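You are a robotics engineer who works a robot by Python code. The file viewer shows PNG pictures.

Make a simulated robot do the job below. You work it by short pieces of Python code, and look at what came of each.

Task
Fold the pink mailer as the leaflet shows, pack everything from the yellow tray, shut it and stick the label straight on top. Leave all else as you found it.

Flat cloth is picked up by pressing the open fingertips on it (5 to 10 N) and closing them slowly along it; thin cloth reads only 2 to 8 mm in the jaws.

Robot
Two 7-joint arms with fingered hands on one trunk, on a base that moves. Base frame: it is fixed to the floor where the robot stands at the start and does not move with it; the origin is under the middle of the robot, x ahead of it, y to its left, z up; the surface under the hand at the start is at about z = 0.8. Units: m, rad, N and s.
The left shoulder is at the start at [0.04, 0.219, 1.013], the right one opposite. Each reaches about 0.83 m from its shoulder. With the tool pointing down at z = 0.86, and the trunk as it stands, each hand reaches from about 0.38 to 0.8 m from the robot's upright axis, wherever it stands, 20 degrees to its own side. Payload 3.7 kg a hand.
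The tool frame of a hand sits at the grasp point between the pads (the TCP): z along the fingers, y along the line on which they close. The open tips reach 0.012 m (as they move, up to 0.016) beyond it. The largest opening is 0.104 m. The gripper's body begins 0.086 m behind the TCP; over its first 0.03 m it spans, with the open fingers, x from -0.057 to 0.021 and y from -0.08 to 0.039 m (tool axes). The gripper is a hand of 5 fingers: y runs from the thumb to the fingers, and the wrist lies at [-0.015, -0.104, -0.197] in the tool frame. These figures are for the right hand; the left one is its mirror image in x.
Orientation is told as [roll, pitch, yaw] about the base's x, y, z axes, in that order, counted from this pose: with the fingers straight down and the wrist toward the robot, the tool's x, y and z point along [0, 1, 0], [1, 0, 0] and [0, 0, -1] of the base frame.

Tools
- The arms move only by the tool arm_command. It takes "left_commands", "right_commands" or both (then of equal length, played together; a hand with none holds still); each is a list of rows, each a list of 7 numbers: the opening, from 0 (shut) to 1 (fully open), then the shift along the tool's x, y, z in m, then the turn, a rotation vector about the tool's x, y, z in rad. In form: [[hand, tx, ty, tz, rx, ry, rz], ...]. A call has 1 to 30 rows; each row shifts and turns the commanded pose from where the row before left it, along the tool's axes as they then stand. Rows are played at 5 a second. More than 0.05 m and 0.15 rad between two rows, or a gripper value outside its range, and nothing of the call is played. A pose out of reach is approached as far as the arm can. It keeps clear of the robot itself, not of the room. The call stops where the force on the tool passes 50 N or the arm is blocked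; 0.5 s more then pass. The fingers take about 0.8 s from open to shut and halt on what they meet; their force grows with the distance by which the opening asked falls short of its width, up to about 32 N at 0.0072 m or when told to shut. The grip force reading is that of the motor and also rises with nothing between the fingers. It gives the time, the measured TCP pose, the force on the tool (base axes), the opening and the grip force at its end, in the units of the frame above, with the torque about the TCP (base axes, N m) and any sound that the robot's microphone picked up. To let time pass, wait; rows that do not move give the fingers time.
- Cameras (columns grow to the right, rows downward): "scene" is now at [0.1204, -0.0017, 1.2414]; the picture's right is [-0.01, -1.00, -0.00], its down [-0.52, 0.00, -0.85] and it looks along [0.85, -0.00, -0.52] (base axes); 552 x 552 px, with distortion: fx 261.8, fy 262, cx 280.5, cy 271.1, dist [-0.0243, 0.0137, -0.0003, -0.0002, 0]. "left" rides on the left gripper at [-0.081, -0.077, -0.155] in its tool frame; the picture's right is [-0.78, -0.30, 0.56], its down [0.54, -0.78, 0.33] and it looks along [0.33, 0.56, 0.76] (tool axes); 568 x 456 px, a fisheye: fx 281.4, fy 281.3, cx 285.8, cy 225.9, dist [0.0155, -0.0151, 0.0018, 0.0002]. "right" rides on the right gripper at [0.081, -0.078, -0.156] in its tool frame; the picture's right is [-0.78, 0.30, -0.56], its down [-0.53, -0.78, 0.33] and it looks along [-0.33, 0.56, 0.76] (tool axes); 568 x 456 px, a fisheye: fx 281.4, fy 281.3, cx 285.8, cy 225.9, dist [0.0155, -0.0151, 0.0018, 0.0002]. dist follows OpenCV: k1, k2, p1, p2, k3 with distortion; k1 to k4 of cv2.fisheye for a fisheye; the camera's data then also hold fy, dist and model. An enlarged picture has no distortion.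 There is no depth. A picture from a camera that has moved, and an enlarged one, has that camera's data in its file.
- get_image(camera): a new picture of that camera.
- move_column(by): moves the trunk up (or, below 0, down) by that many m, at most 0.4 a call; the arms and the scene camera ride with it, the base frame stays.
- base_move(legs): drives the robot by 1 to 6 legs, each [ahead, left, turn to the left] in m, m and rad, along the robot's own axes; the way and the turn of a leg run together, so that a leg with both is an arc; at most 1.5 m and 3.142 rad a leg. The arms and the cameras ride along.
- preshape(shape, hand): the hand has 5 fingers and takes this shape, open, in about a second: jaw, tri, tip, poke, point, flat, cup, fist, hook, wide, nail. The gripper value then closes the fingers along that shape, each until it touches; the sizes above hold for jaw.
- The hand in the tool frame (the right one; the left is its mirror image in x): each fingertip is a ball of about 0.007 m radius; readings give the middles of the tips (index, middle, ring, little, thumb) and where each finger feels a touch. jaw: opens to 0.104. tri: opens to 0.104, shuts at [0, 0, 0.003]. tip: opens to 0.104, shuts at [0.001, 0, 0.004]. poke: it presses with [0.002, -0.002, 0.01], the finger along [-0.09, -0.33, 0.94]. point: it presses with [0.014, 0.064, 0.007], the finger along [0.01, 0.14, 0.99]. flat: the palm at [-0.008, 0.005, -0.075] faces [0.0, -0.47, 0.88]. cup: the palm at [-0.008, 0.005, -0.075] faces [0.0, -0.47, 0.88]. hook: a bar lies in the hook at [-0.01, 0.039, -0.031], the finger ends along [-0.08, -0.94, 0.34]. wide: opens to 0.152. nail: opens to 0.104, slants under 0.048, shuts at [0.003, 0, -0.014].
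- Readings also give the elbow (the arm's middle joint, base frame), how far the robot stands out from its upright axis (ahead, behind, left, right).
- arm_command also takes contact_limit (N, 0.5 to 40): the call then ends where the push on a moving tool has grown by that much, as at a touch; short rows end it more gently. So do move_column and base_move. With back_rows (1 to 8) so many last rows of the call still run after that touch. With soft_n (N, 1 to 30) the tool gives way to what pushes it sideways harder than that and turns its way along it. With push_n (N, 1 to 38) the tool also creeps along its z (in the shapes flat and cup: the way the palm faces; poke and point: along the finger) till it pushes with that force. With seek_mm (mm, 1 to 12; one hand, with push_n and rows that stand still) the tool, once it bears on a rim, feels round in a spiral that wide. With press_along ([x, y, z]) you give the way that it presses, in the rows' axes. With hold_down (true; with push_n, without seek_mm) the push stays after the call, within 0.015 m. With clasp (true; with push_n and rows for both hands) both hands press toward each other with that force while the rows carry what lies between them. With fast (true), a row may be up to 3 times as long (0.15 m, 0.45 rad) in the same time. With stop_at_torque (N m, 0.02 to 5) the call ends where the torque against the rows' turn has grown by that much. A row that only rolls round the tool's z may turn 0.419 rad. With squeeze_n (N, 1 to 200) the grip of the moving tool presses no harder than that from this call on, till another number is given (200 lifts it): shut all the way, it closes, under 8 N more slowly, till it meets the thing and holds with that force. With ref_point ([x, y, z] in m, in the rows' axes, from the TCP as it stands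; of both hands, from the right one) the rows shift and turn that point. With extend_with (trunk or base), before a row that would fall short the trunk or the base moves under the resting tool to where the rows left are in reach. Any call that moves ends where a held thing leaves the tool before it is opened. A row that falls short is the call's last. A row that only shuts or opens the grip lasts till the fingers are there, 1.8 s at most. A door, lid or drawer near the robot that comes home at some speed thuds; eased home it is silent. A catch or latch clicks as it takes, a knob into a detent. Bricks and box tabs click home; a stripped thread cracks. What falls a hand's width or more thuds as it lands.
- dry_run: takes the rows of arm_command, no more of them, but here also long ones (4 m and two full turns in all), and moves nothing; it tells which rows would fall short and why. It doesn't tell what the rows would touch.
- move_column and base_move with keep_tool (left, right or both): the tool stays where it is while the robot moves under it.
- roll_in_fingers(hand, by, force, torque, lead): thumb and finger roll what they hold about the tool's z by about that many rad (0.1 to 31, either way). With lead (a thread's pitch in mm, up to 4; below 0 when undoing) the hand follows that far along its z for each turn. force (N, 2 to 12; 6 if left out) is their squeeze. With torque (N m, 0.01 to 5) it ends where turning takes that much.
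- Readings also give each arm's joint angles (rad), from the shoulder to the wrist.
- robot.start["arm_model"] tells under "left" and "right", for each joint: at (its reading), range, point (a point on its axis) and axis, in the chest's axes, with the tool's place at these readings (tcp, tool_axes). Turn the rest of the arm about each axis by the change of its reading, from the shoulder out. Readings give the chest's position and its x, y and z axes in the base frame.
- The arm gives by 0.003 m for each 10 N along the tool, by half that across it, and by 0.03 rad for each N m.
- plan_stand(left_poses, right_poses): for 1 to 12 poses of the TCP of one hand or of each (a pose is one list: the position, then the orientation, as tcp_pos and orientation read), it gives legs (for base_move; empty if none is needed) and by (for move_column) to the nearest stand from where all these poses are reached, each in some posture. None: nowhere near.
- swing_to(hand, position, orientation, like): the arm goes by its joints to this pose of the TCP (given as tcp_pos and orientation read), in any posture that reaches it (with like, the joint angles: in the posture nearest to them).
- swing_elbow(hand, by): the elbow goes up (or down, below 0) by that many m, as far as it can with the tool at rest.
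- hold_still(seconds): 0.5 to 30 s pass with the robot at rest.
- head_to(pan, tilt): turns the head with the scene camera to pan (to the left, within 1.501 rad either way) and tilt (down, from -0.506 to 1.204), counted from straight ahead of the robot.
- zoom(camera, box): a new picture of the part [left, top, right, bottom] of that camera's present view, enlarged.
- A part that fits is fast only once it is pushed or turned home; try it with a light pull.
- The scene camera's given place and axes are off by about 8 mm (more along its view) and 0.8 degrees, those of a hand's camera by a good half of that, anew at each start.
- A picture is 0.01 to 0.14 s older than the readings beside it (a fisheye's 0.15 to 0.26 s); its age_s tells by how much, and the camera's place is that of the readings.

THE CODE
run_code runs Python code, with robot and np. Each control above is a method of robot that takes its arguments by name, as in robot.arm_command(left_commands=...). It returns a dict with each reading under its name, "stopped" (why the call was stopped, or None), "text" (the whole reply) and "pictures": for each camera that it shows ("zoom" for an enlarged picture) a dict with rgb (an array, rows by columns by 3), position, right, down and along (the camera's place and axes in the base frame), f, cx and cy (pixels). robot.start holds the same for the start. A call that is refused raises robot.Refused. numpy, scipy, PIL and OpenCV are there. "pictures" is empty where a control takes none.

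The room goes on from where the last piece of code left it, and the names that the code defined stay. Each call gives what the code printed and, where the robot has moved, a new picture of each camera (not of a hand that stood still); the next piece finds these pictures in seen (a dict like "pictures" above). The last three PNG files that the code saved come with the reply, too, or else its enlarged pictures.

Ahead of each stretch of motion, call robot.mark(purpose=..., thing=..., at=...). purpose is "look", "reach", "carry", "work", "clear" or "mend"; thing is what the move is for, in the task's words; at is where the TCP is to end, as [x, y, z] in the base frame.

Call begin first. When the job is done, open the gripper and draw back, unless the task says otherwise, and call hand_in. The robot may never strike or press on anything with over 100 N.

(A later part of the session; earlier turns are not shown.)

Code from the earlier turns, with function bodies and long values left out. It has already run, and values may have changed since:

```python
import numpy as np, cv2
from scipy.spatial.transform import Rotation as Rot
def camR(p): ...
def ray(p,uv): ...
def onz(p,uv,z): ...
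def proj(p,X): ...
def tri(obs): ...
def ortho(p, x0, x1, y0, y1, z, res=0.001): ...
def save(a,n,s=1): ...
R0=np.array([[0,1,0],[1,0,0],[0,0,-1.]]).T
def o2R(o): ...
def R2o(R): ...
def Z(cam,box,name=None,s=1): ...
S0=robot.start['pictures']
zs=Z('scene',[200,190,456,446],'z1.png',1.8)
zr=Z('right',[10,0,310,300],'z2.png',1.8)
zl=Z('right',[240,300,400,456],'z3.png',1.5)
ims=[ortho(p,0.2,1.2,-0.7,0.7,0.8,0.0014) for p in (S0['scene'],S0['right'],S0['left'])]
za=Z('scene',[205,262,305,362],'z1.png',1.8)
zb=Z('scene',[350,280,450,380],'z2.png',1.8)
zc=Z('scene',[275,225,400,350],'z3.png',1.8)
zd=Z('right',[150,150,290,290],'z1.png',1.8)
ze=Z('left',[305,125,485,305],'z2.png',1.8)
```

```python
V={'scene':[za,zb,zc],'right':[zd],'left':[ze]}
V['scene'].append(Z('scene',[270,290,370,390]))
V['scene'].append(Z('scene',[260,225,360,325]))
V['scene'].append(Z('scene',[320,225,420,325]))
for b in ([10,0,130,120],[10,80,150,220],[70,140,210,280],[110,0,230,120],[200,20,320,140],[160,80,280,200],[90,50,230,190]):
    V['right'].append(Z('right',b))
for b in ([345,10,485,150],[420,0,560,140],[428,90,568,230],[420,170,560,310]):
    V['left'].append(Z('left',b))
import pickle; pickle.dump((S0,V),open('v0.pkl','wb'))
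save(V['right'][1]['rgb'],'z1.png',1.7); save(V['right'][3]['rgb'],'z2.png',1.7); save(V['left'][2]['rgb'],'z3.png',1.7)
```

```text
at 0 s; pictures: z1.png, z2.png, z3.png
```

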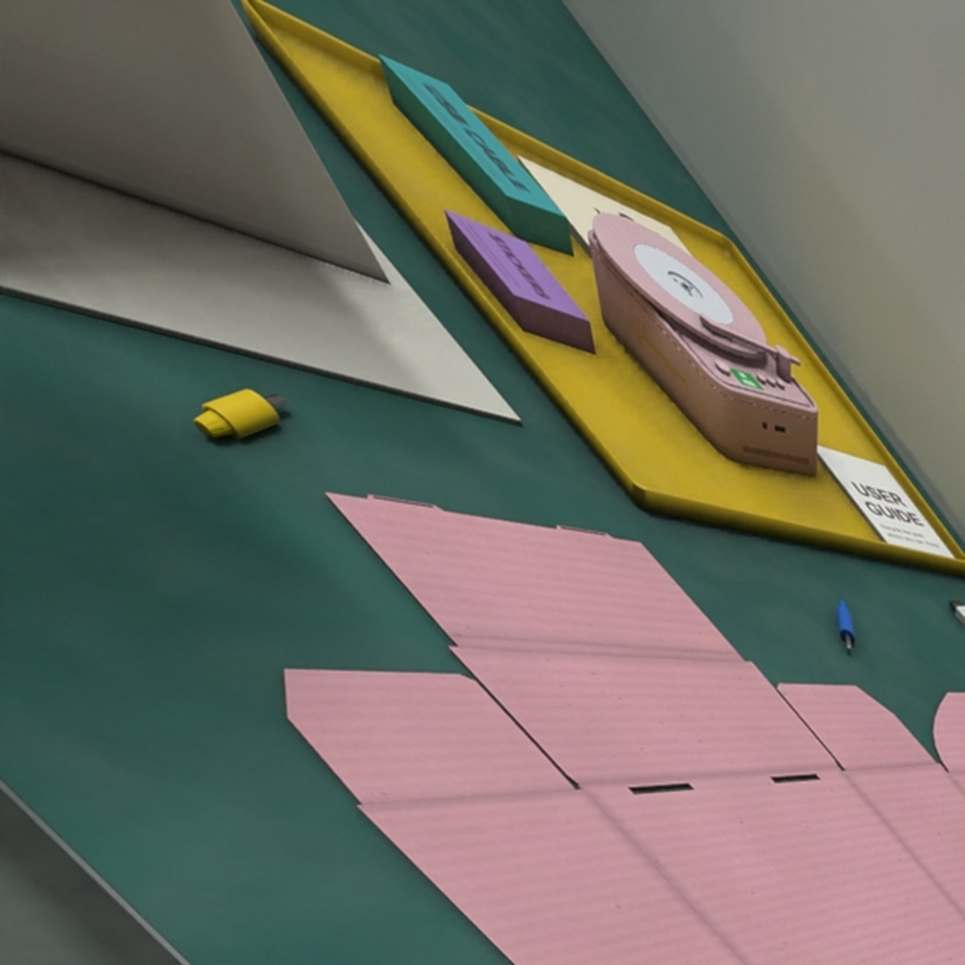

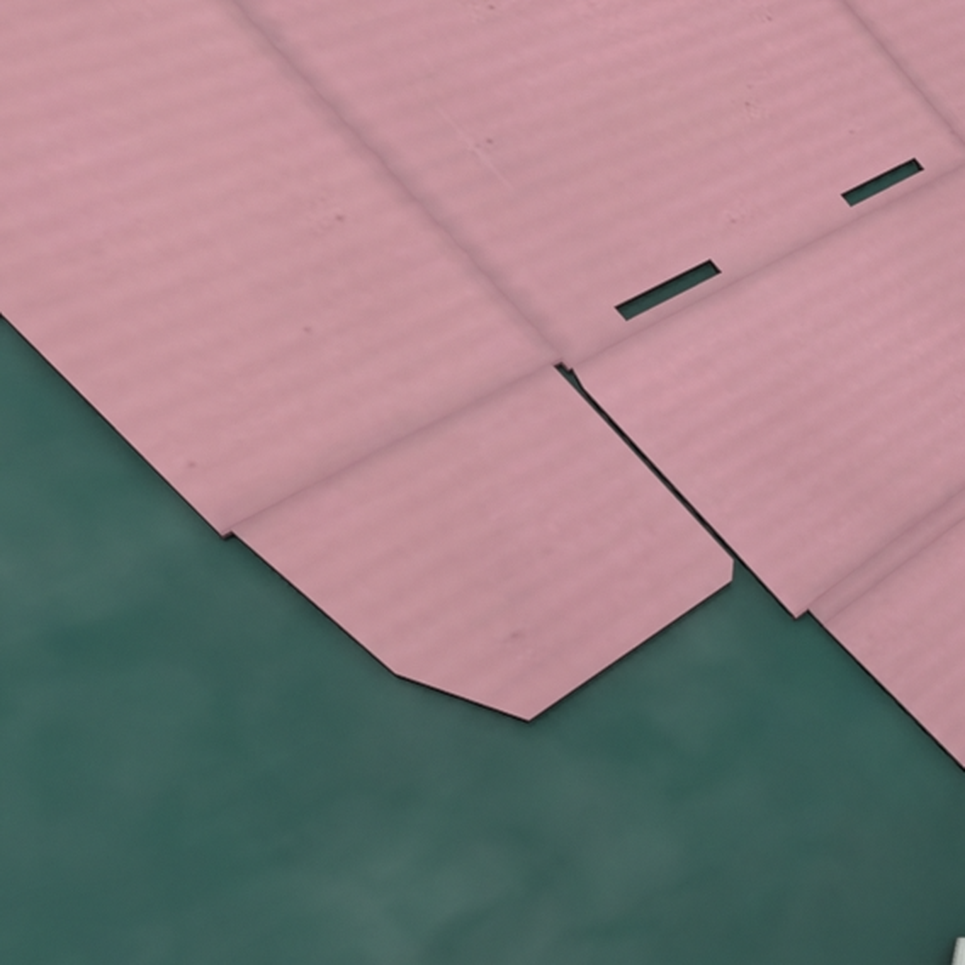

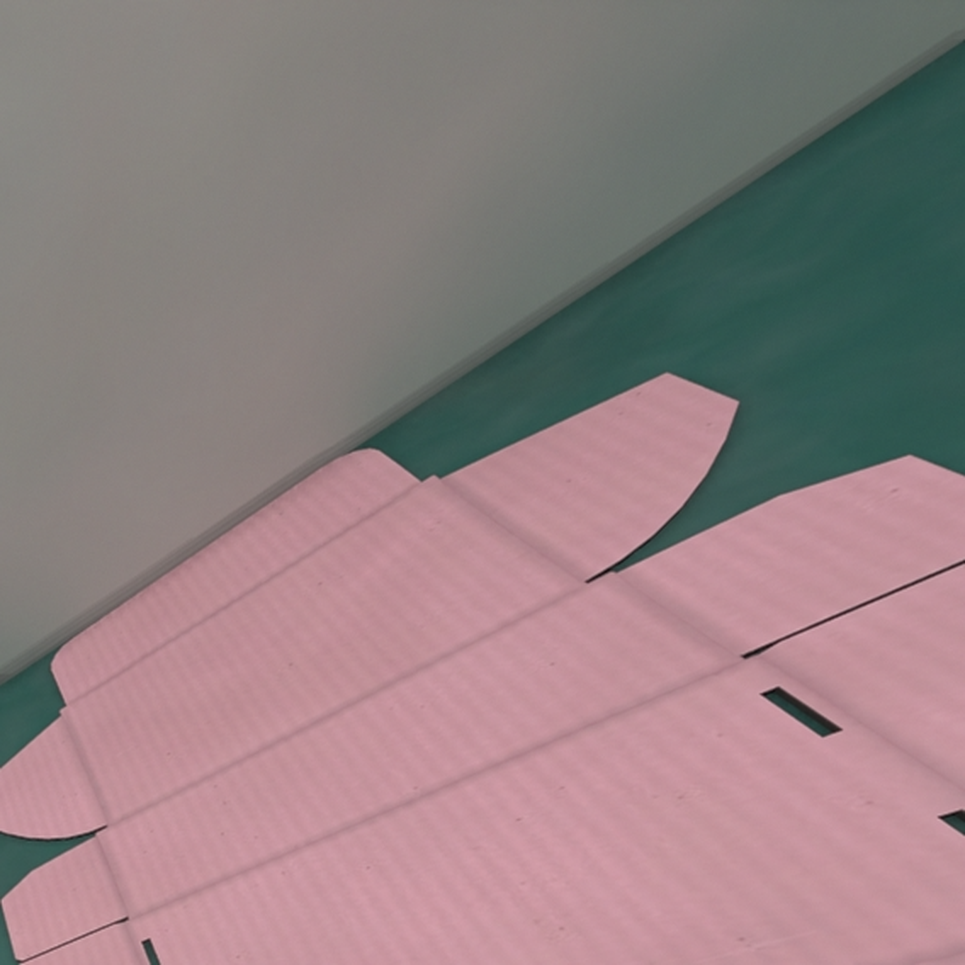

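```python
from scipy.optimize import least_squares
r1,r3,l2=V['right'][1],V['right'][3],V['left'][2]
IM={'za':(za,1.8,'scene'),'zb':(zb,1.8,'scene'),'zc':(zc,1.8,'scene'),'zd':(zd,1.8,'right'),'ze':(ze,1.8,'left'),'r1':(r1,1.7,'right'),'r3':(r3,1.7,'right'),'l2':(l2,1.7,'left')}
OB={'L1':dict(za=(54,385),ze=(111,681),r1=(326,493)),'L2':dict(za=(282,127),ze=(70,305),r1=(640,542)),
'L3':dict(za=(328,464),ze=(421,632),r1=(450,647)),'L4':dict(za=(545,163),ze=(320,181),r1=(752,662)),
'L5':dict(za=(275,643),ze=(559,871),r1=(285,669)),'L6':dict(za=(345,704),ze=(702,914),r1=(288,716)),
'L7':dict(za=(509,763),ze=(969,912),r1=(359,804)),'L8':dict(za=(379,491),ze=(499,638),r1=(462,673)),
'L9':dict(za=(604,163),ze=(371,143),r1=(781,683)),'L10':dict(za=(666,69),ze=(338,6),r1=(857,685),l2=(2,902)),
'sLn_on':dict(za=(668,483),ze=(800,455),r1=(629,787)),'sLn_if':dict(za=(722,413),ze=(777,339),r1=(693,790)),
'sLf_of':dict(za=(794,251),ze=(660,101),r1=(815,774)),'sLf_in':dict(za=(776,312),ze=(715,184),r1=(775,783)),
'R1':dict(zb=(961,721),zd=(581,908)),'R2':dict(zb=(857,324),zd=(953,527)),'R3':dict(zb=(532,651),zd=(248,600),r3=(797,616)),
'R4':dict(zb=(496,240),zd=(737,238)),'R5':dict(zb=(461,856),r3=(528,719)),'R6':dict(zb=(336,874),r3=(398,674)),'R7':dict(zb=(108,840),r3=(226,536)),
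'R8':dict(zb=(451,652),zd=(159,549),r3=(732,580)),'R9':dict(zb=(428,214),zd=(707,171)),'R10':dict(zb=(423,97),zd=(844,75),l2=(909,455)),
'R11':dict(zb=(336,58),l2=(779,496),zc=(866,481)),
'sRn_in':dict(zb=(112,493),r3=(615,307)),'sRn_of':dict(zb=(139,411),r3=(721,271),zd=(145,121)),
'sRf_if':dict(zb=(139,221),r3=(915,158),l2=(761,693)),'sRf_on':dict(zb=(150,293),r3=(850,206),l2=(842,729),zd=(325,30)),
'wRf':dict(zc=(916,334),l2=(667,373)),'wRn':dict(zc=(917,394),l2=(739,402)),'lidR':dict(zc=(735,270),l2=(435,476)),'lidL':dict(zc=(254,201),l2=(61,711))}
def px(uv,s): return (np.array(uv,float)+0.5)/s-0.5
def corr(p,d,ref):
    # d: 3 shift + 3 rotvec in the axes of the raw camera 'ref'
    Rr=camR(ref); Rw=Rr@Rot.from_rotvec(d[3:]).as_matrix()@np.linalg.inv(Rr)
    q=dict(p); q['position']=np.asarray(p['position'])+Rr@d[:3]
    for k in('right','down','along'): q[k]=Rw@np.asarray(p[k])
    return q
names=list(OB); cams=['scene','left','right']
X0=np.array([tri([(IM[i][0],px(uv,IM[i][1])) for i,uv in OB[n].items()])[0] for n in names])
sig={'scene':[.004,.004,.007,.008,.008,.008],'left':[.0025,.0025,.004,.005,.005,.005],'right':[.0025,.0025,.004,.005,.005,.005]}
def res(x):
    D={c:x[6*i:6*i+6] for i,c in enumerate(cams)}; X=x[18:].reshape(-1,3)
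    Q={i:corr(v[0],D[v[2]],S0[v[2]]) for i,v in IM.items()}
    r=[]
    for n,Xn in zip(names,X):
        for i,uv in OB[n].items(): r+=list((proj(Q[i],Xn)-px(uv,IM[i][1]))/0.6)
    for c in cams: r+=list(D[c]/sig[c])
    sl=[k for k,n in enumerate(names) if n[0]=='s']; r+=list((X[sl,2]-X[sl,2].mean())/0.0002)
    return np.array(r)
sol=least_squares(res,np.r_[np.zeros(18),X0.ravel()],loss='soft_l1',x_scale=0.001)
DC={c:sol.x[6*i:6*i+6] for i,c in enumerate(cams)}; XB=dict(zip(names,sol.x[18:].reshape(-1,3)))
print(np.sqrt(np.mean(sol.fun**2)),{c:d.round(4) for c,d in DC.items()})
sl=np.array([XB[n] for n in names if n[0]=='s']); 
ey=(XB['sLn_on']+XB['sLn_if']+XB['sLf_of']+XB['sLf_in']-XB['sRn_in']-XB['sRn_of']-XB['sRf_if']-XB['sRf_on']); ey[2]=0; ey/=np.linalg.norm(ey); ex=np.cross(ey,[0,0,1]); C0=sl.mean(0)
print('centre',C0,'yaw',np.degrees(np.arctan2(ex[1],ex[0])))
RB=np.array([ex,ey,[0,0,1]]).T
for n in names: print(n,((XB[n]-C0)@RB*1000).round(1))
```

```text
0.6067566527127891 {'scene': array([ 0.0033, -0.0011, -0.01  , -0.0137, -0.0062,  0.0022]), 'left': array([ 0.0007, -0.0002,  0.0061,  0.0066,  0.005 , -0.0009]), 'right': array([-0.0007, -0.0006, -0.0032, -0.0016,  0.0017, -0.0046])}
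centre [ 0.63857974 -0.10571056  0.80643786] yaw -18.445716254611717
L1 [-66.8 285.4  -0.7]
L2 [6.720e+01 2.849e+02 1.000e-01]
L3 [-73.5 199.8  -1. ]
L4 [ 74.7 199.1  -0.5]
L5 [-136.9  182.6   -0.3]
L6 [-149.7  158.    -0. ]
L7 [-154.5  114.5   -0.8]
L8 [-7.970e+01  1.824e+02 -1.000e-01]
L9 [ 81.4 182.6  -1.3]
L10 [137.1 181.9   0.2]
sLn_on [-53.7 112.6  -0. ]
sLn_if [-23.6 108.4   0. ]
sLf_of [ 53.8 112.5   0. ]
sLf_in [2.360e+01 1.082e+02 1.000e-01]
R1 [-6.720e+01 -2.856e+02 -1.000e-01]
R2 [  68.2 -285.9   -0.9]
R3 [ -74.2 -199.6   -0.6]
R4 [ 7.440e+01 -1.996e+02 -1.000e-01]
R5 [-137.6 -182.2    0.5]
R6 [-149.9 -158.1    0.3]
R7 [-154.4 -114.1   -1.4]
R8 [ -80.2 -182.5   -0.5]
R9 [  81.  -182.7   -0.4]
R10 [ 1.374e+02 -1.828e+02 -1.000e-01]
R11 [ 151.8 -159.5   -1.4]
sRn_in [ -53.8 -108.2   -0. ]
sRn_of [ -23.4 -112.5    0. ]
sRf_if [  53.5 -108.4    0. ]
sRf_on [ 2.370e+01 -1.126e+02 -1.000e-01]
wRf [ 265.6 -179.4   -0.4]
wRn [ 217.2 -178.6    0.3]
lidR [ 296.7 -106.6    0. ]
lidL [ 2.967e+02  1.053e+02 -1.000e-01]
at 0 s; pictures: none, as the robot has not moved
```

```python
a=Z('right',[0,240,200,440],'z1.png',1.3); b=Z('left',[400,300,556,456],'z2.png',1.3); c=Z('scene',[432,270,552,410],'z3.png',1.5)
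```

```text
at 0 s; pictures: z1.png, z2.png, z3.png
```

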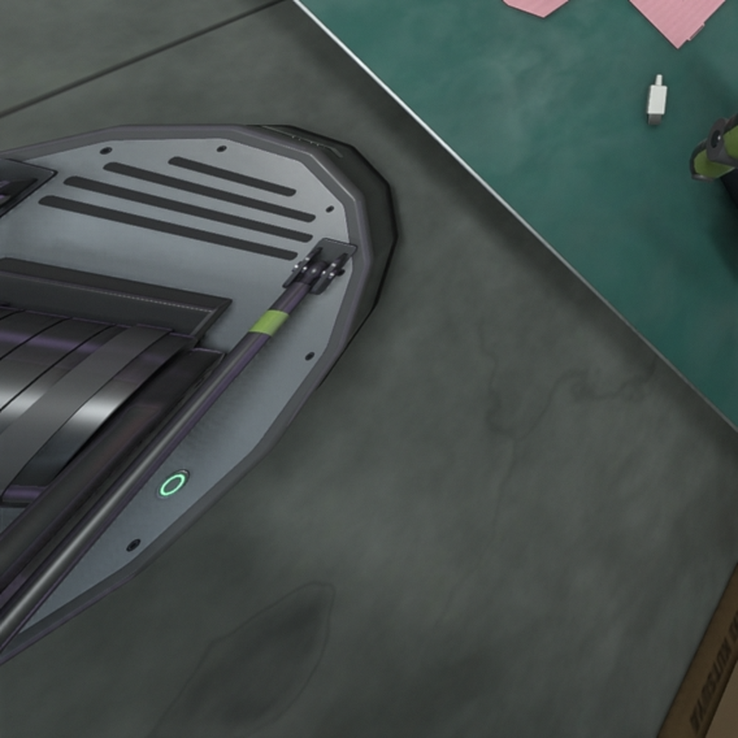

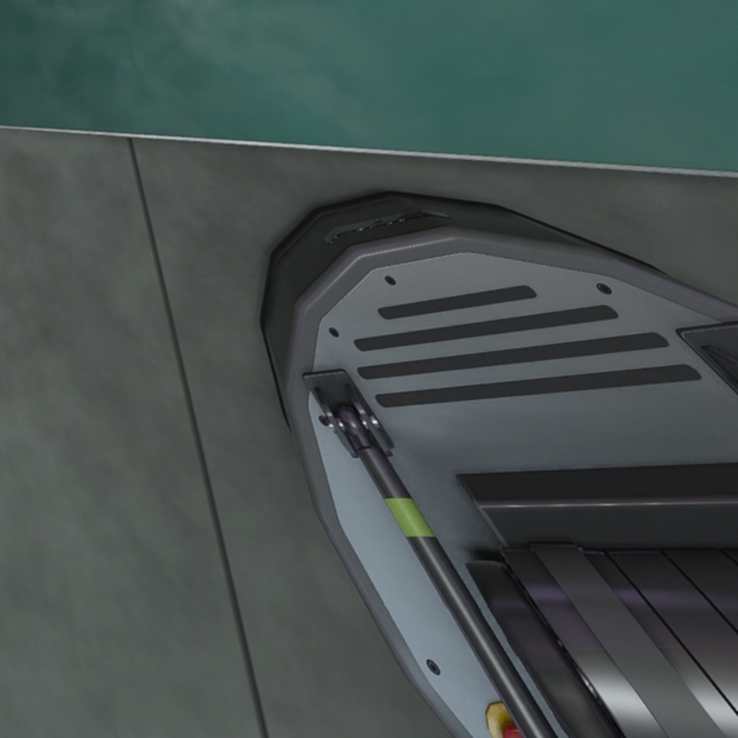

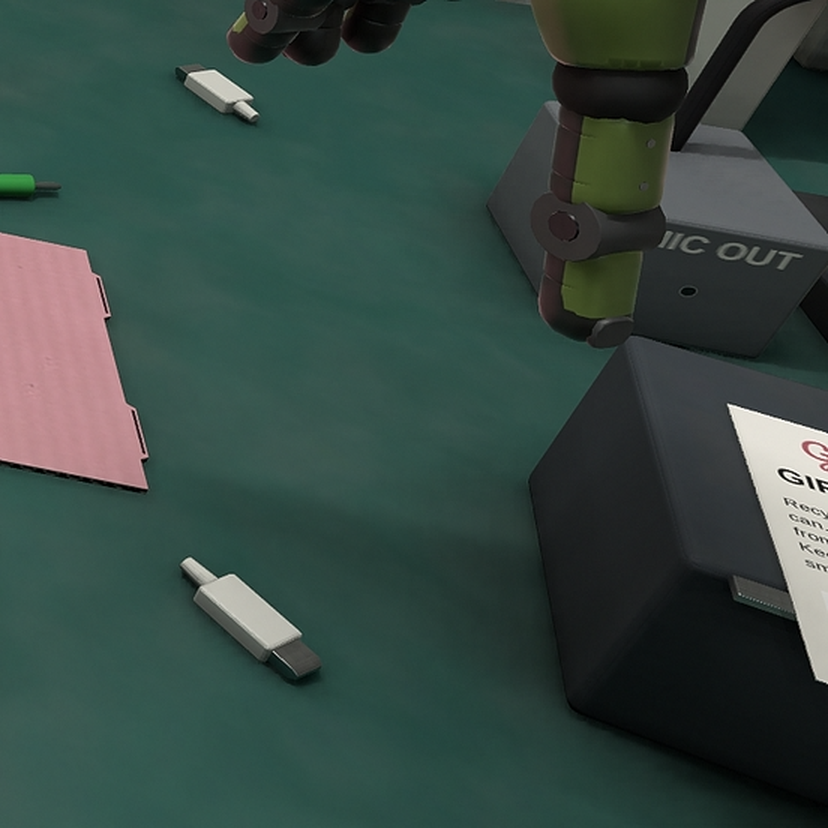

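```python
def CC(p,cam): return corr(p,DC[cam],S0[cam])
A,B,Cc=CC(a,'right'),CC(b,'left'),CC(c,'scene')
def bx(P): return ((np.asarray(P)-C0)@RB*1000).round(0)
print('screw',tri([(A,px((221,149),1.3)),(B,px((390,280),1.3))]), tri([(A,px((330,209),1.3)),(B,px((604,289),1.3))]),tri([(A,px((221,149),1.3)),(B,px((604,289),1.3))]))
print('nose r',onz(A,px([(300,127),(350,138),(388,175),(399,235),(378,305)],1.3),0.03).round(3))
print('nose l',onz(B,px([(261,320),(272,248),(312,207),(388,191),(494,205)],1.3),0.03).round(3))
zt=0.804
print('edge',bx(onz(A,px([(295,0),(737,430)],1.3),zt)),bx(onz(B,px([(0,127),(737,172)],1.3),zt)))
ZL=CC(zl,'right')
lab=tri([(Cc,px((728,405),1.5)),(ZL,px((431,152),1.5))]); print('label',lab,bx(lab[0]))
print('label corners',bx(onz(ZL,px([(431,152),(536,332),(344,646),(208,412)],1.5),lab[0][2])))
SS=CC(S0['scene'],'scene')
for n,uv in dict(white1=(464,374),green=(421,301),white2=(459,286),yellow=(197,298),red=(131,312),blue=(260,261),white3=(271,243),trayNR=(228,269),trayFR=(260,237),leafR=(168,308),leafRB=(209,272),wall=(420,256),wall2=(290,237)).items(): print(n,bx(onz(SS,uv,zt+0.002)))
print('robot',bx([0,0,0]))
```

```text
screw (array([0.22459204, 0.03689917, 0.25610678]), [0.0007024044250119121, 0.0007024044250120028]) (array([ 0.19299175, -0.12142625,  0.25633081]), [5.516520885086429e-05, 5.516520885086961e-05]) (array([ 0.27454929, -0.05289492,  0.51390282]), [0.012098157123928149, 0.012098157123928132])
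nose r [[ 0.254  0.049  0.03 ]
 [ 0.263 -0.029  0.03 ]
 [ 0.225 -0.128  0.03 ]
 [ 0.14  -0.214  0.03 ]
 [ 0.037 -0.258  0.03 ]]
nose l [[ 0.133  0.216  0.03 ]
 [ 0.212  0.139  0.03 ]
 [ 0.249  0.049  0.03 ]
 [ 0.246 -0.056  0.03 ]
 [ 0.206 -0.153  0.03 ]]
edge [[-236.  -83.   -2.]
 [-249. -541.   -2.]] [[-226.  266.   -2.]
 [-233.   -8.   -2.]]
label (array([ 0.45573359, -0.50103358,  0.87791086]), [0.0007955039708695508, 0.0007955039708694306]) [ -48. -433.   71.]
label corners [[ -48. -434.   71.]
 [ -65. -506.   71.]
 [-175. -479.   71.]
 [-158. -406.   71.]]
white1 [-115. -307.   -0.]
green [ 106. -253.   -0.]
white2 [ 215. -367.   -0.]
yellow [-68. 326.  -0.]
red [-170.  455.   -0.]
blue [173. 238.  -0.]
white3 [313. 250.  -0.]
trayNR [ 94. 317.  -0.]
trayFR [350. 311.  -0.]
leafR [-127.  375.   -0.]
leafRB [ 59. 366.  -0.]
wall [ 375. -279.   -0.]
wall2 [387. 197.  -0.]
robot [-639. -102. -806.]
at 0 s; pictures: none, as the robot has not moved
```

```python
def leg_to(xy,h,cur):
    x0,y0,h0=cur; d=np.array(xy[:2])-[x0,y0]; c,s=np.cos(h0),np.sin(h0); d=np.array([c*d[0]+s*d[1],-s*d[0]+c*d[1]]); th=h-h0
    if abs(th)>1e-4:
        Vm=np.array([[np.sin(th),-(1-np.cos(th))],[1-np.cos(th),np.sin(th)]])/th; d=np.linalg.solve(Vm,d)
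    return [float(d[0]),float(d[1]),float(th)]
YAW=float(np.arctan2(ex[1],ex[0]))
tgt=C0-0.56*ex
leg=leg_to(tgt,YAW,robot.start['robot x, y, heading']); print(leg)
c_,s_=np.cos(YAW),np.sin(YAW)
robot.mark(purpose='reach',thing='pink mailer',at=[float(tgt[0]+c_*0.582-s_*0.176),float(tgt[1]+s_*0.582+c_*0.176),0.97])
r=robot.base_move(legs=[leg]); print(r['text'])
```

```text
[0.09545836130137308, 0.0881736614723046, -0.32293848153161114]
t: 2.0
left_tcp_pos: [0.7143, 0.0592, 0.9693]
left_orientation: [0.003, 0.001, -0.32]
left_force: [-0.2, -0.5, 0.1]
left_torque: [-0.02, -0.02, -0.04]
left_grip_width: 0.1036
left_finger_force: 0.0
left_shape: jaw
left_fingertips: [[-0.0061, 0.0577, 0.0044], [0.0106, 0.0586, 0.0038], [0.0279, 0.0602, 0.0], [0.0433, 0.0572, -0.0193], [0.0, -0.0591, 0.002]]
left_joint angles: [1.309, 0.391, -0.574, 1.555, 0.675, -1.922, 0.555]
left_elbow: [0.5264, 0.283, 0.9506]
right_tcp_pos: [0.4154, -0.3894, 0.9929]
right_orientation: [0.002, 0.001, -0.318]
right_force: [0.5, 0.7, 0.5]
right_torque: [0.01, 0.0, -0.04]
right_grip_width: 0.1036
right_finger_force: 0.0
right_shape: jaw
right_fingertips: [[0.006, 0.058, 0.0031], [-0.0112, 0.0588, 0.0039], [-0.0283, 0.0588, -0.0004], [-0.043, 0.057, -0.019], [-0.0003, -0.0583, 0.0023]]
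right_joint angles: [-0.087, 2.094, 0.374, 1.976, 1.792, -1.044, 0.628]
right_elbow: [0.0211, -0.4141, 1.177]
trunk travel left (down, up): [-0.25, 0.221]
robot x, y, heading: [0.107, 0.072, -0.321]
stands out: [0.657, 0.419, 0.405, 0.57]
chest position: [0.1077, 0.0718, 1.0129]
chest axes: [[0.9492, -0.3148, -0.0012], [0.3148, 0.9492, 0.0009], [0.0009, -0.0013, 1.0]]
head pan, tilt: [-0.005, 0.548]
at 2 s; pictures: scene, right, left
```

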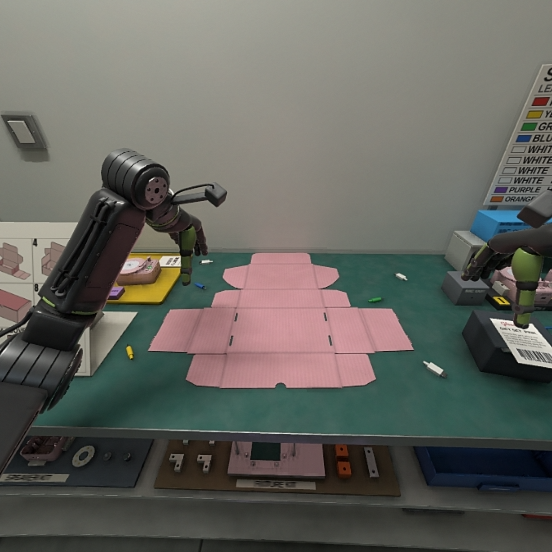

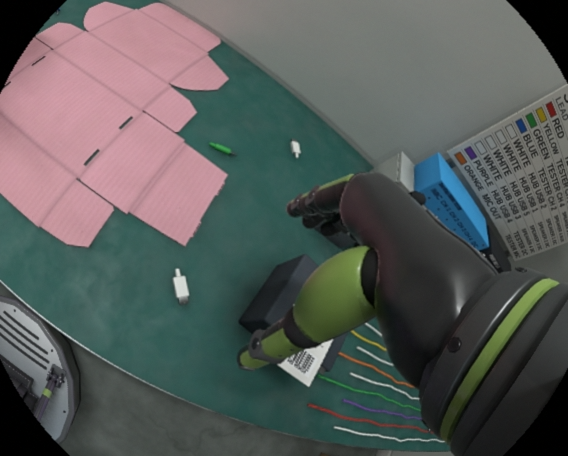

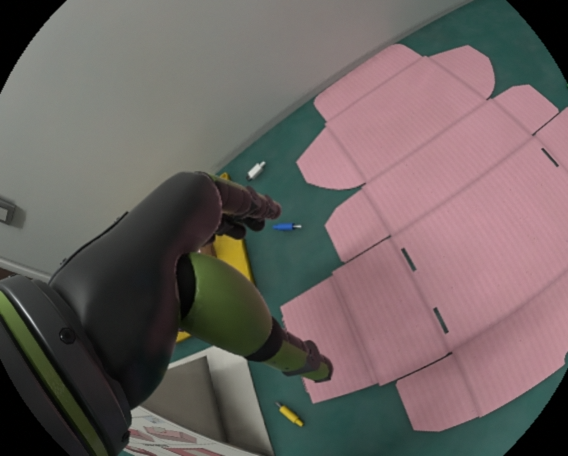

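```python
S1=dict(seen); ST=r
a=Z('scene',[140,195,235,290],'z1.png',1.6); b=Z('scene',[452,232,552,332],'z2.png',1.6); c=Z('right',[225,310,315,400],'z3.png',1.5)
```

```text
at 2 s; pictures: z1.png, z2.png, z3.png
```

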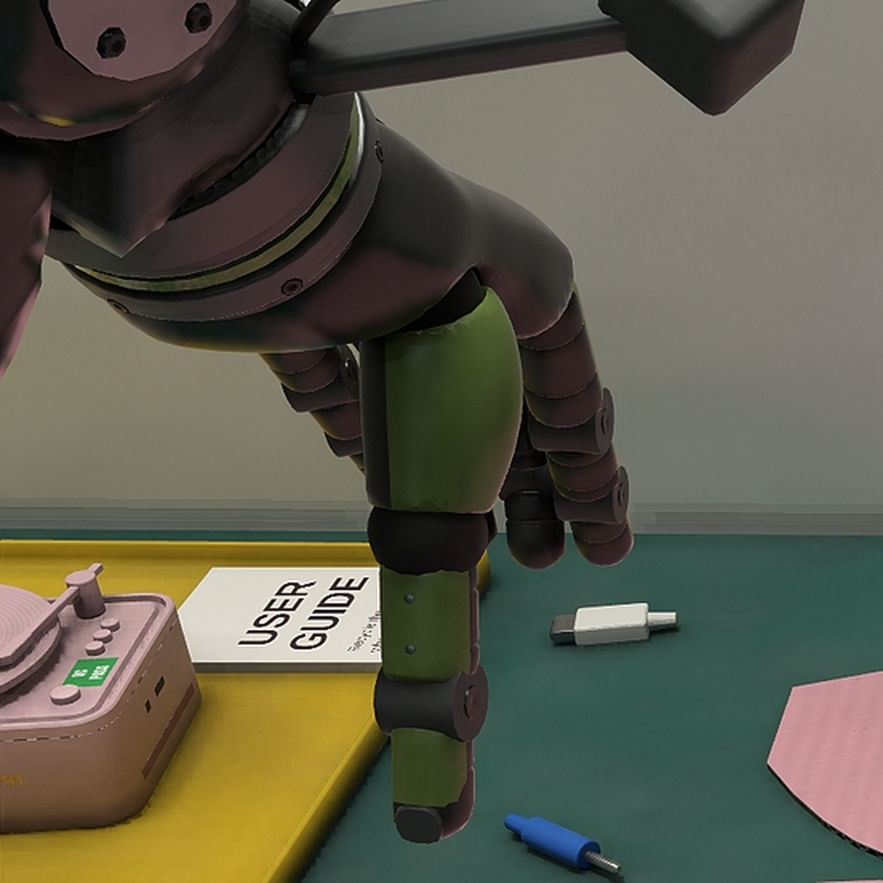

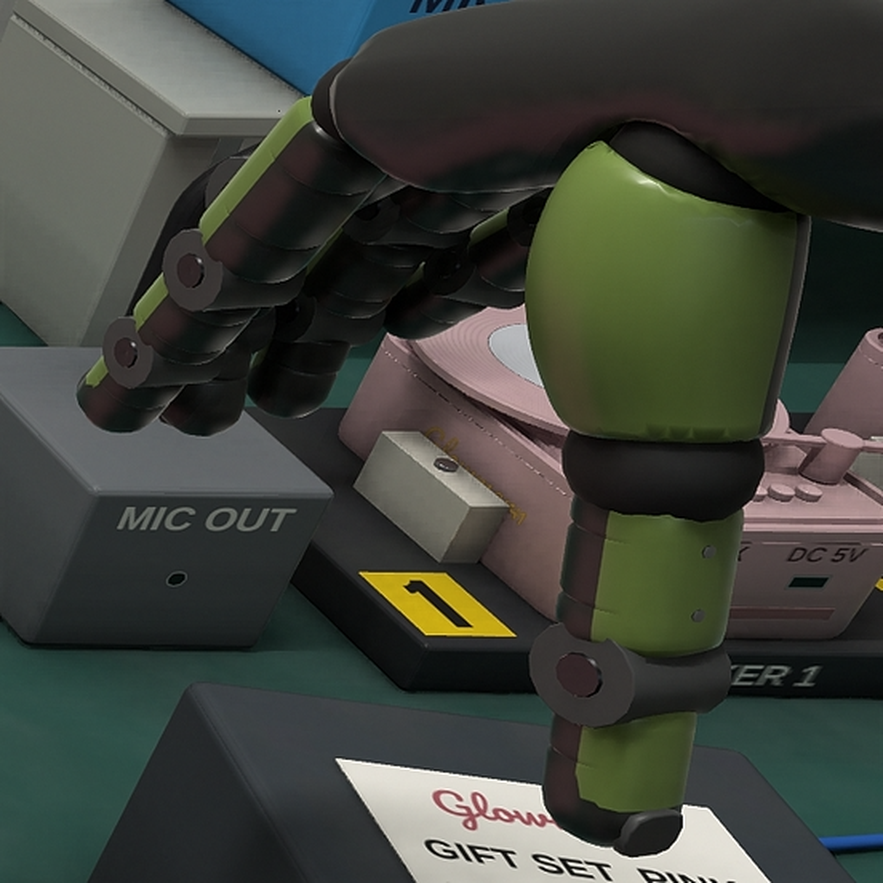

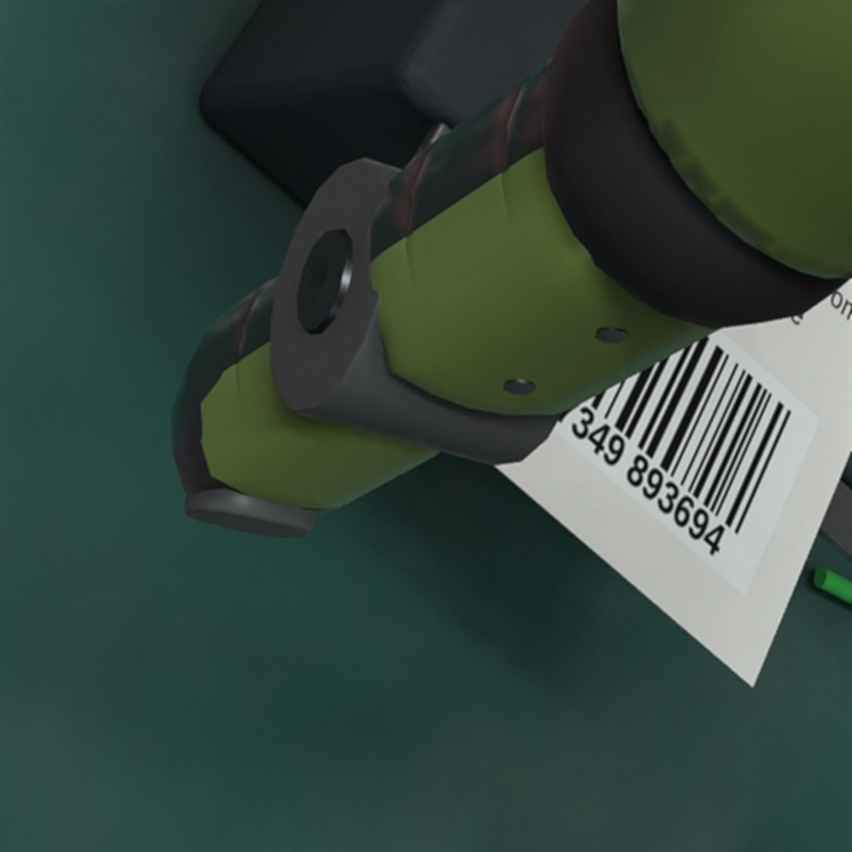

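```python
a=Z('right',[275,160,365,250],'z1.png',1.5); b=Z('scene',[0,215,130,345],'z2.png',1.6); t1=Z('scene',[100,230,200,330],'z3.png',1.6)
```

```text
at 2 s; pictures: z1.png, z2.png, z3.png
```

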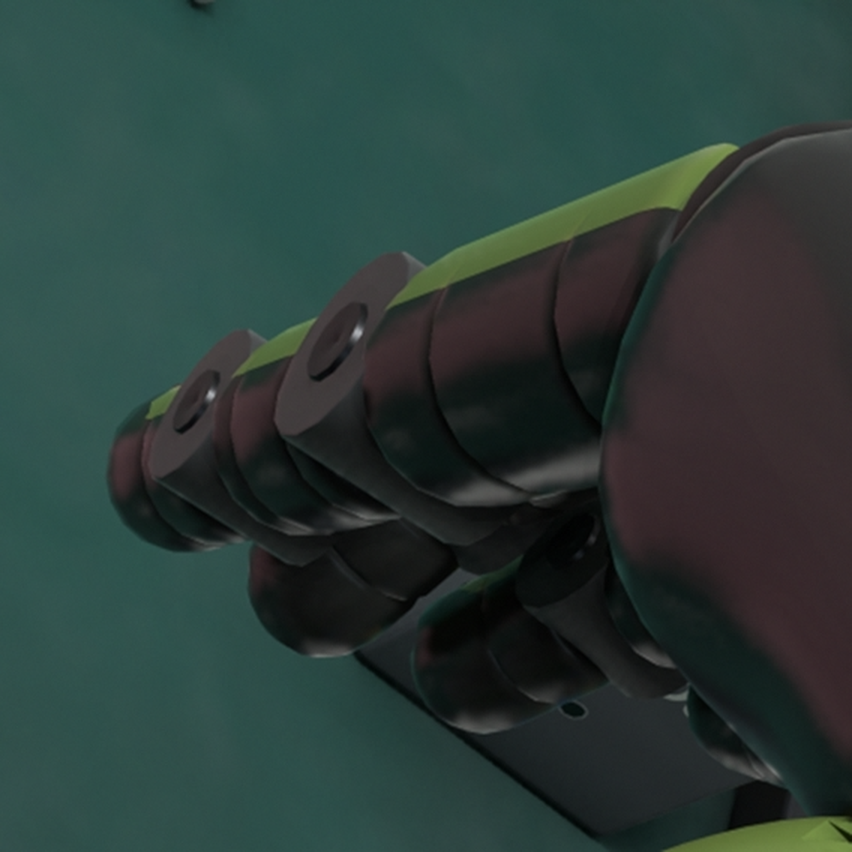

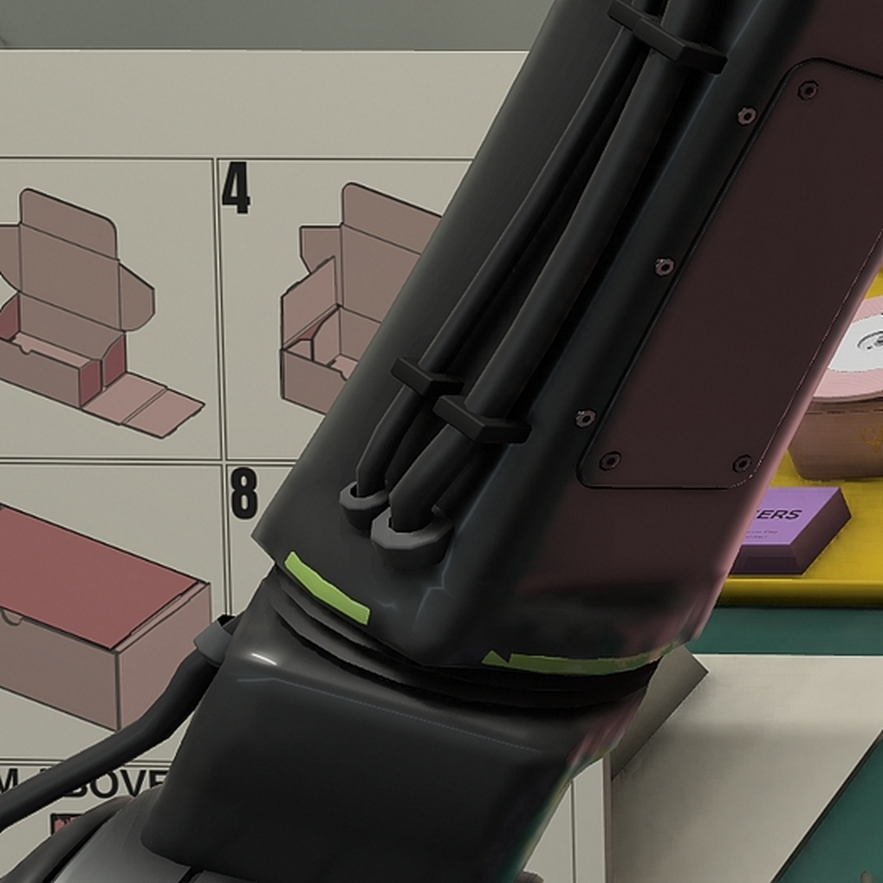

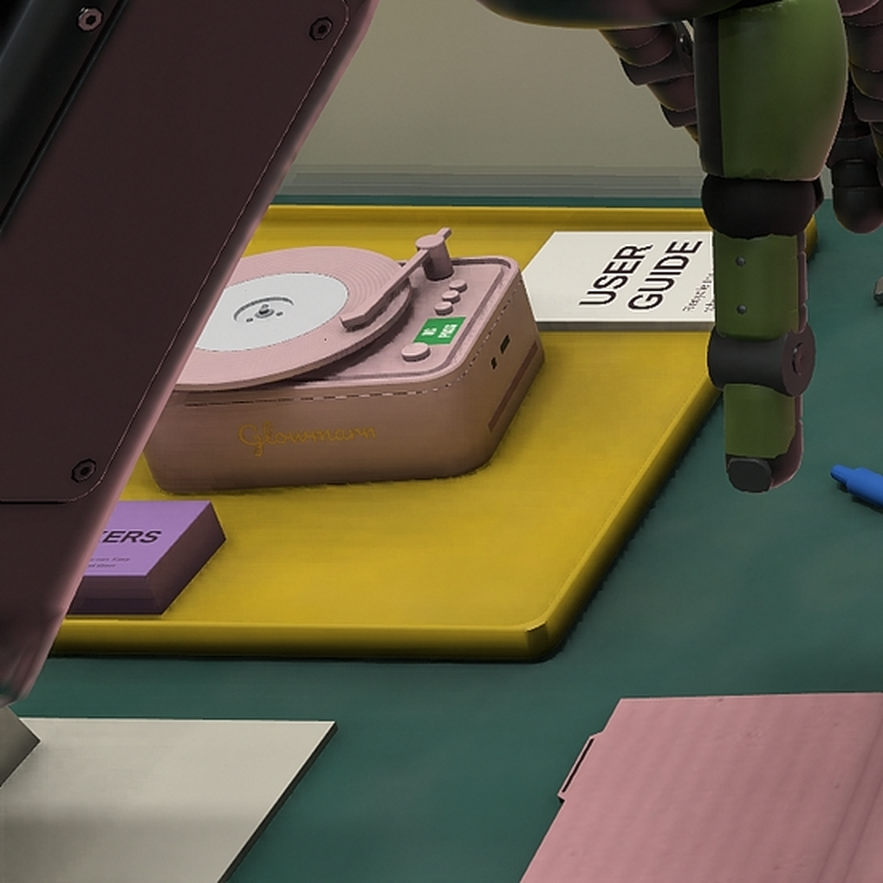

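```python
lib2 = r'''
from scipy.interpolate import PchipInterpolator
from scipy.spatial.transform import RotationSpline, Slerp
OT=np.array([C0[0],C0[1],0.0])
def T2W(p): return OT+np.asarray(p,float)@RB.T
def W2T(p): return (np.asarray(p,float)-OT)@RB
def RT(yaw=0,pitch=0,roll=0):
    # tool rotation in the table frame; pitch about the tool's own lateral axis (negative: fingers point ahead), roll about own forward axis
    return Rot.from_euler('ZYX',[yaw,pitch,roll],degrees=True).as_matrix()@R0
def ypr(R): return Rot.from_matrix(R@R0.T).as_euler('ZYX',degrees=True).round(1)
def meas(h,r=None):
    r=r or ST
    return W2T(r[h+'_tcp_pos']), RB.T@o2R(r[h+'_orientation'])
CMD={}
def sync(h):
    p,R=meas(h); CMD[h]=[p,R,CMD[h][2] if h in CMD else 1.0]
def tips(h,r=None):
    r=r or ST; p,R=meas(h,r); return p+np.array(r[h+'_fingertips'])@R.T
def show(r=None,hs=('left','right')):
    r=r or ST
    print('t',r['t'],'stopped',r['stopped'])
    for h in hs:
        p,R=meas(h,r)
        print(h,'pos',(p*1000).round(1),'ypr',ypr(R),'F',(np.array(r[h+'_force'])@RB).round(1),'Tq',(np.array(r[h+'_torque'])@RB).round(2),'w',r[h+'_grip_width'],'ff',r[h+'_finger_force'],'elb',(W2T(r[h+'_elbow'])*1000).round(0),'q',r[h+'_joint angles'])
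    known=('t:','left_tcp','left_ori','left_force','left_torque','left_grip','left_finger_force','left_shape','left_fingertips','left_joint','left_elbow','right_tcp','right_ori','right_force','right_torque','right_grip','right_finger_force','right_shape','right_fingertips','right_joint','right_elbow','trunk','robot x','stands','chest','head pan')
    for l in r['text'].split('\n'):
        if not l.startswith(known): print('  |',l)
def dense(start,wps,v=0.04,w=0.13,n=None):
    # smooth path through waypoints [p,R,grip]; returns list of poses, one per row
    P=[start]+[[np.asarray(a[0],float),a[1],a[2]] for a in wps]
    seg=[]
    for a,b,src in zip(P[:-1],P[1:],wps):
        vv=src[3] if len(src)>3 else v
        seg.append(max(np.linalg.norm(b[0]-a[0])/vv,Rot.from_matrix(a[1].T@b[1]).magnitude()/w,abs(b[2]-a[2])/0.3,0.05))
    s=np.r_[0,np.cumsum(seg)]
    fp=PchipInterpolator(s,np.array([a[0] for a in P]),axis=0); fg=PchipInterpolator(s,[a[2] for a in P]); fr=Slerp(s,Rot.from_matrix([a[1] for a in P]))
    N=n or int(np.ceil(s[-1]-1e-6))
    while True:
        ts=np.linspace(0,s[-1],N+1); ts[-1]=s[-1]; pp=fp(ts); RR=fr(ts)
        if n or (np.linalg.norm(np.diff(pp,axis=0),axis=1).max()<0.0495 and (RR[:-1].inv()*RR[1:]).magnitude().max()<0.149): break
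        N+=1
    return [[pp[i],RR[i].as_matrix(),float(np.clip(fg(ts[i]),0,1))] for i in range(1,N+1)]
def rows(start,path):
    out=[];p,R=start[0],start[1]
    for q,Q,g in [a[:3] for a in path]:
        out.append([float(g)]+[float(x) for x in R.T@(np.asarray(q)-p)]+[float(x) for x in Rot.from_matrix(R.T@Q).as_rotvec()]); p,R=np.asarray(q),Q
    return out
def both(L,Rr,**k):
    a=dense(CMD['left'],L,**k); b=dense(CMD['right'],Rr,**k); n=max(len(a),len(b))
    return dense(CMD['left'],L,n=n,**k),dense(CMD['right'],Rr,n=n,**k)
def dry(left=None,right=None):
    kw={}
    for h,pa in(('left',left),('right',right)):
        if pa is not None:
            if len(pa)>30: pa=[pa[i] for i in np.linspace(0,len(pa)-1,30).round().astype(int)]
            kw[h+'_commands']=rows(CMD[h],pa)
    return robot.dry_run(**kw)['text']
def play(left=None,right=None,quiet=False,**kw):
    global ST
    n=len(left if left is not None else right); nch=int(np.ceil(n/30)); cuts=np.linspace(0,n,nch+1).round().astype(int)
    for i0,i1 in zip(cuts[:-1],cuts[1:]):
        a={}
        for h,pa in(('left',left),('right',right)):
            if pa is not None: a[h+'_commands']=rows(CMD[h],pa[i0:i1])
        ST=robot.arm_command(**a,**kw)
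        for h,pa in(('left',left),('right',right)):
            if pa is not None:
                CMD[h]=[np.asarray(pa[i1-1][0],float),pa[i1-1][1],pa[i1-1][2]]
                if ST['stopped'] or 'push_n' in kw or 'soft_n' in kw: sync(h)
        if ST['stopped']: break
    if not quiet: show(hs=[h for h,pa in(('left',left),('right',right)) if pa is not None])
    return ST
def mark(purpose,thing,pT): robot.mark(purpose=purpose,thing=thing,at=[float(x) for x in T2W(pT)])
def CT(p,cam,raw=None):
    # corrected camera, in the table frame
    raw=raw or robot.get_image(camera=cam)['pictures'][cam]
    q=corr(p,DC[cam],raw); q['position']=W2T(q['position'])
    for k in('right','down','along'): q[k]=q[k]@RB
    q['raw']=(p,cam,{k:v for k,v in raw.items() if k!='rgb'})
    return q
def G(cam):
    p=robot.get_image(camera=cam)['pictures'][cam]; return CT(p,cam,p)
def ZT(cam,box,name=None,s=1.6):
    q=CT(Z(cam,box,name,s),cam); q['s']=s; return q
def ZP(cam,P,half,name=None,s=1.6):
    g=G(cam); u,v=proj(g,P); H,W=g['rgb'].shape[:2]
    u=np.clip(u,half,W-half); v=np.clip(v,half,H-half)
    return ZT(cam,[u-half,v-half,u+half,v+half],name,s)
def U(q,uv): return (q,px(uv,q.get('s',1)))
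AM=robot.start['arm_model']
def fk(h,q):
    m=AM[h]; R=np.eye(3); t=np.zeros(3); pts=[]
    for a0,p,ax,qq in zip(m['at'],m['point'],m['axis'],q):
        p=np.array(p); pts.append(R@p+t); ax=np.array(ax)/np.linalg.norm(ax)
        Rj=Rot.from_rotvec(ax*(qq-a0)).as_matrix(); t=t+R@(p-Rj@p); R=R@Rj
    return R@np.array(m['tcp'])+t, R@np.array(m['tool_axes']).T, np.array(pts)
def chestT(r=None):
    r=r or ST; return W2T(r['chest position']), RB.T@np.array(r['chest axes']).T
def ik(h,p,R,q0,ch=None,wq=0.02):
    cp,cR=ch or chestT(); pc=cR.T@(p-cp); Rc=cR.T@R; rg=np.array(AM[h]['range']); q0=np.clip(q0,rg[:,0]+1e-3,rg[:,1]-1e-3)
    def f(q):
        a,b,_=fk(h,q); return np.r_[(a-pc)*10,Rot.from_matrix(Rc.T@b).as_rotvec()*2,(q-q0)*wq]
    s=least_squares(f,q0,bounds=(rg[:,0],rg[:,1])); a,b,pts=fk(h,s.x)
    return s.x,np.linalg.norm(s.fun[:6])/10,pts@cR.T+cp
'''
open('lib2.py','w').write(lib2); exec(lib2)
sync('left');sync('right'); show()
for h in('left','right'):
    a,b,pts=fk(h,ST[h+'_joint angles']); cp,cR=chestT(); print(cR@a+cp, meas(h)[0])
print('chest',chestT()[0])
for yaw in(0,-30,-60,-90):
    pa=dense(CMD['left'],[[(0.02,0.07,0.9),RT(yaw),1],[(0.02,0.05,0.82),RT(yaw),1]])
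    print(yaw,dry(left=pa))
    q=np.array(ST['left_joint angles'])
    for p,R,g in pa: q,e,pts=ik('left',p,R,q)
    print(q.round(2),round(e,4),pts[3].round(3))
pa=dense(CMD['right'],[[(-0.14,-0.1,0.9),RT(0),1],[(-0.135,-0.06,0.805),RT(0),1]]); print(dry(right=pa))
q=np.array(ST['right_joint angles'])
for p,R,g in pa: q,e,pts=ik('right',p,R,q)
print(q.round(2),round(e,4),pts[3].round(3))
```

```text
t 2.0 stopped None
left pos [ 19.7 180.4 969.3] ypr [0.1 0.1 0.2] F [-0.  -0.5  0.1] Tq [-0.01 -0.03 -0.04] w 0.1036 ff 0.0 elb [-229.  333.  951.] q [1.309, 0.391, -0.574, 1.555, 0.675, -1.922, 0.555]
right pos [-122.  -339.7  992.9] ypr [0.2 0.1 0.1] F [0.3 0.8 0.5] Tq [ 0.01  0.   -0.04] w 0.1036 ff 0.0 elb [-488. -488. 1177.] q [-0.087, 2.094, 0.374, 1.976, 1.792, -1.044, 0.628]
[0.01830366 0.17993932 0.97093946] [0.01965134 0.18039644 0.9693    ]
[-0.12299972 -0.33836466  0.99546218] [-0.12195257 -0.33972999  0.9929    ]
chest [-5.59770601e-01  4.17189721e-04  1.01290000e+00]
0 every row is in reach
left fingertips at the last pose, as now bent (base frame): [[0.726, -0.089, 0.818], [0.732, -0.073, 0.817], [0.739, -0.057, 0.821], [0.74, -0.042, 0.84], [0.617, -0.046, 0.819]]
[ 1.06  0.19 -0.81  1.55  0.43 -1.71  0.79] 0.0 [-0.24   0.268  0.873]
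-30 every row is in reach
left fingertips at the last pose, as now bent (base frame): [[0.707, -0.112, 0.819], [0.72, -0.101, 0.817], [0.733, -0.091, 0.821], [0.743, -0.079, 0.84], [0.634, -0.02, 0.819]]
[ 1.04  0.26 -0.7   1.52  0.72 -1.52  0.25] 0.0 [-0.247  0.289  0.868]
-60 every row is in reach
left fingertips at the last pose, as now bent (base frame): [[0.678, -0.122, 0.819], [0.695, -0.12, 0.818], [0.712, -0.117, 0.822], [0.726, -0.112, 0.841], [0.661, -0.006, 0.819]]
[ 1.07  0.23 -0.62  1.31  1.03 -1.52 -0.38] 0.0 [-0.24   0.283  0.879]
-90 every row is in reach
left fingertips at the last pose, as now bent (base frame): [[0.648, -0.117, 0.819], [0.664, -0.124, 0.818], [0.68, -0.13, 0.822], [0.695, -0.132, 0.84], [0.691, -0.008, 0.819]]
[ 1.2   0.14 -0.59  0.95  1.25 -1.67 -1.  ] 0.0 [-0.221  0.254  0.915]
right hand would fall short: row 9, 10 (row 9: joint 1, 2 at its end (1 is at the shoulder); short by 0.014 m and 0.0 rad; another posture of the arm reaches the last pose; with extend_with the robot looks for a place from which the rows are in reach)
right fingertips at the last pose, as now bent (base frame): [[0.549, -0.131, 0.803], [0.544, -0.147, 0.802], [0.539, -0.163, 0.806], [0.532, -0.177, 0.825], [0.436, -0.099, 0.804]]
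[-1.15  2.57  1.09  2.23  1.02 -1.17  1.81] 0.0205 [-0.265 -0.375  1.117]
at 2 s; pictures: scene
```

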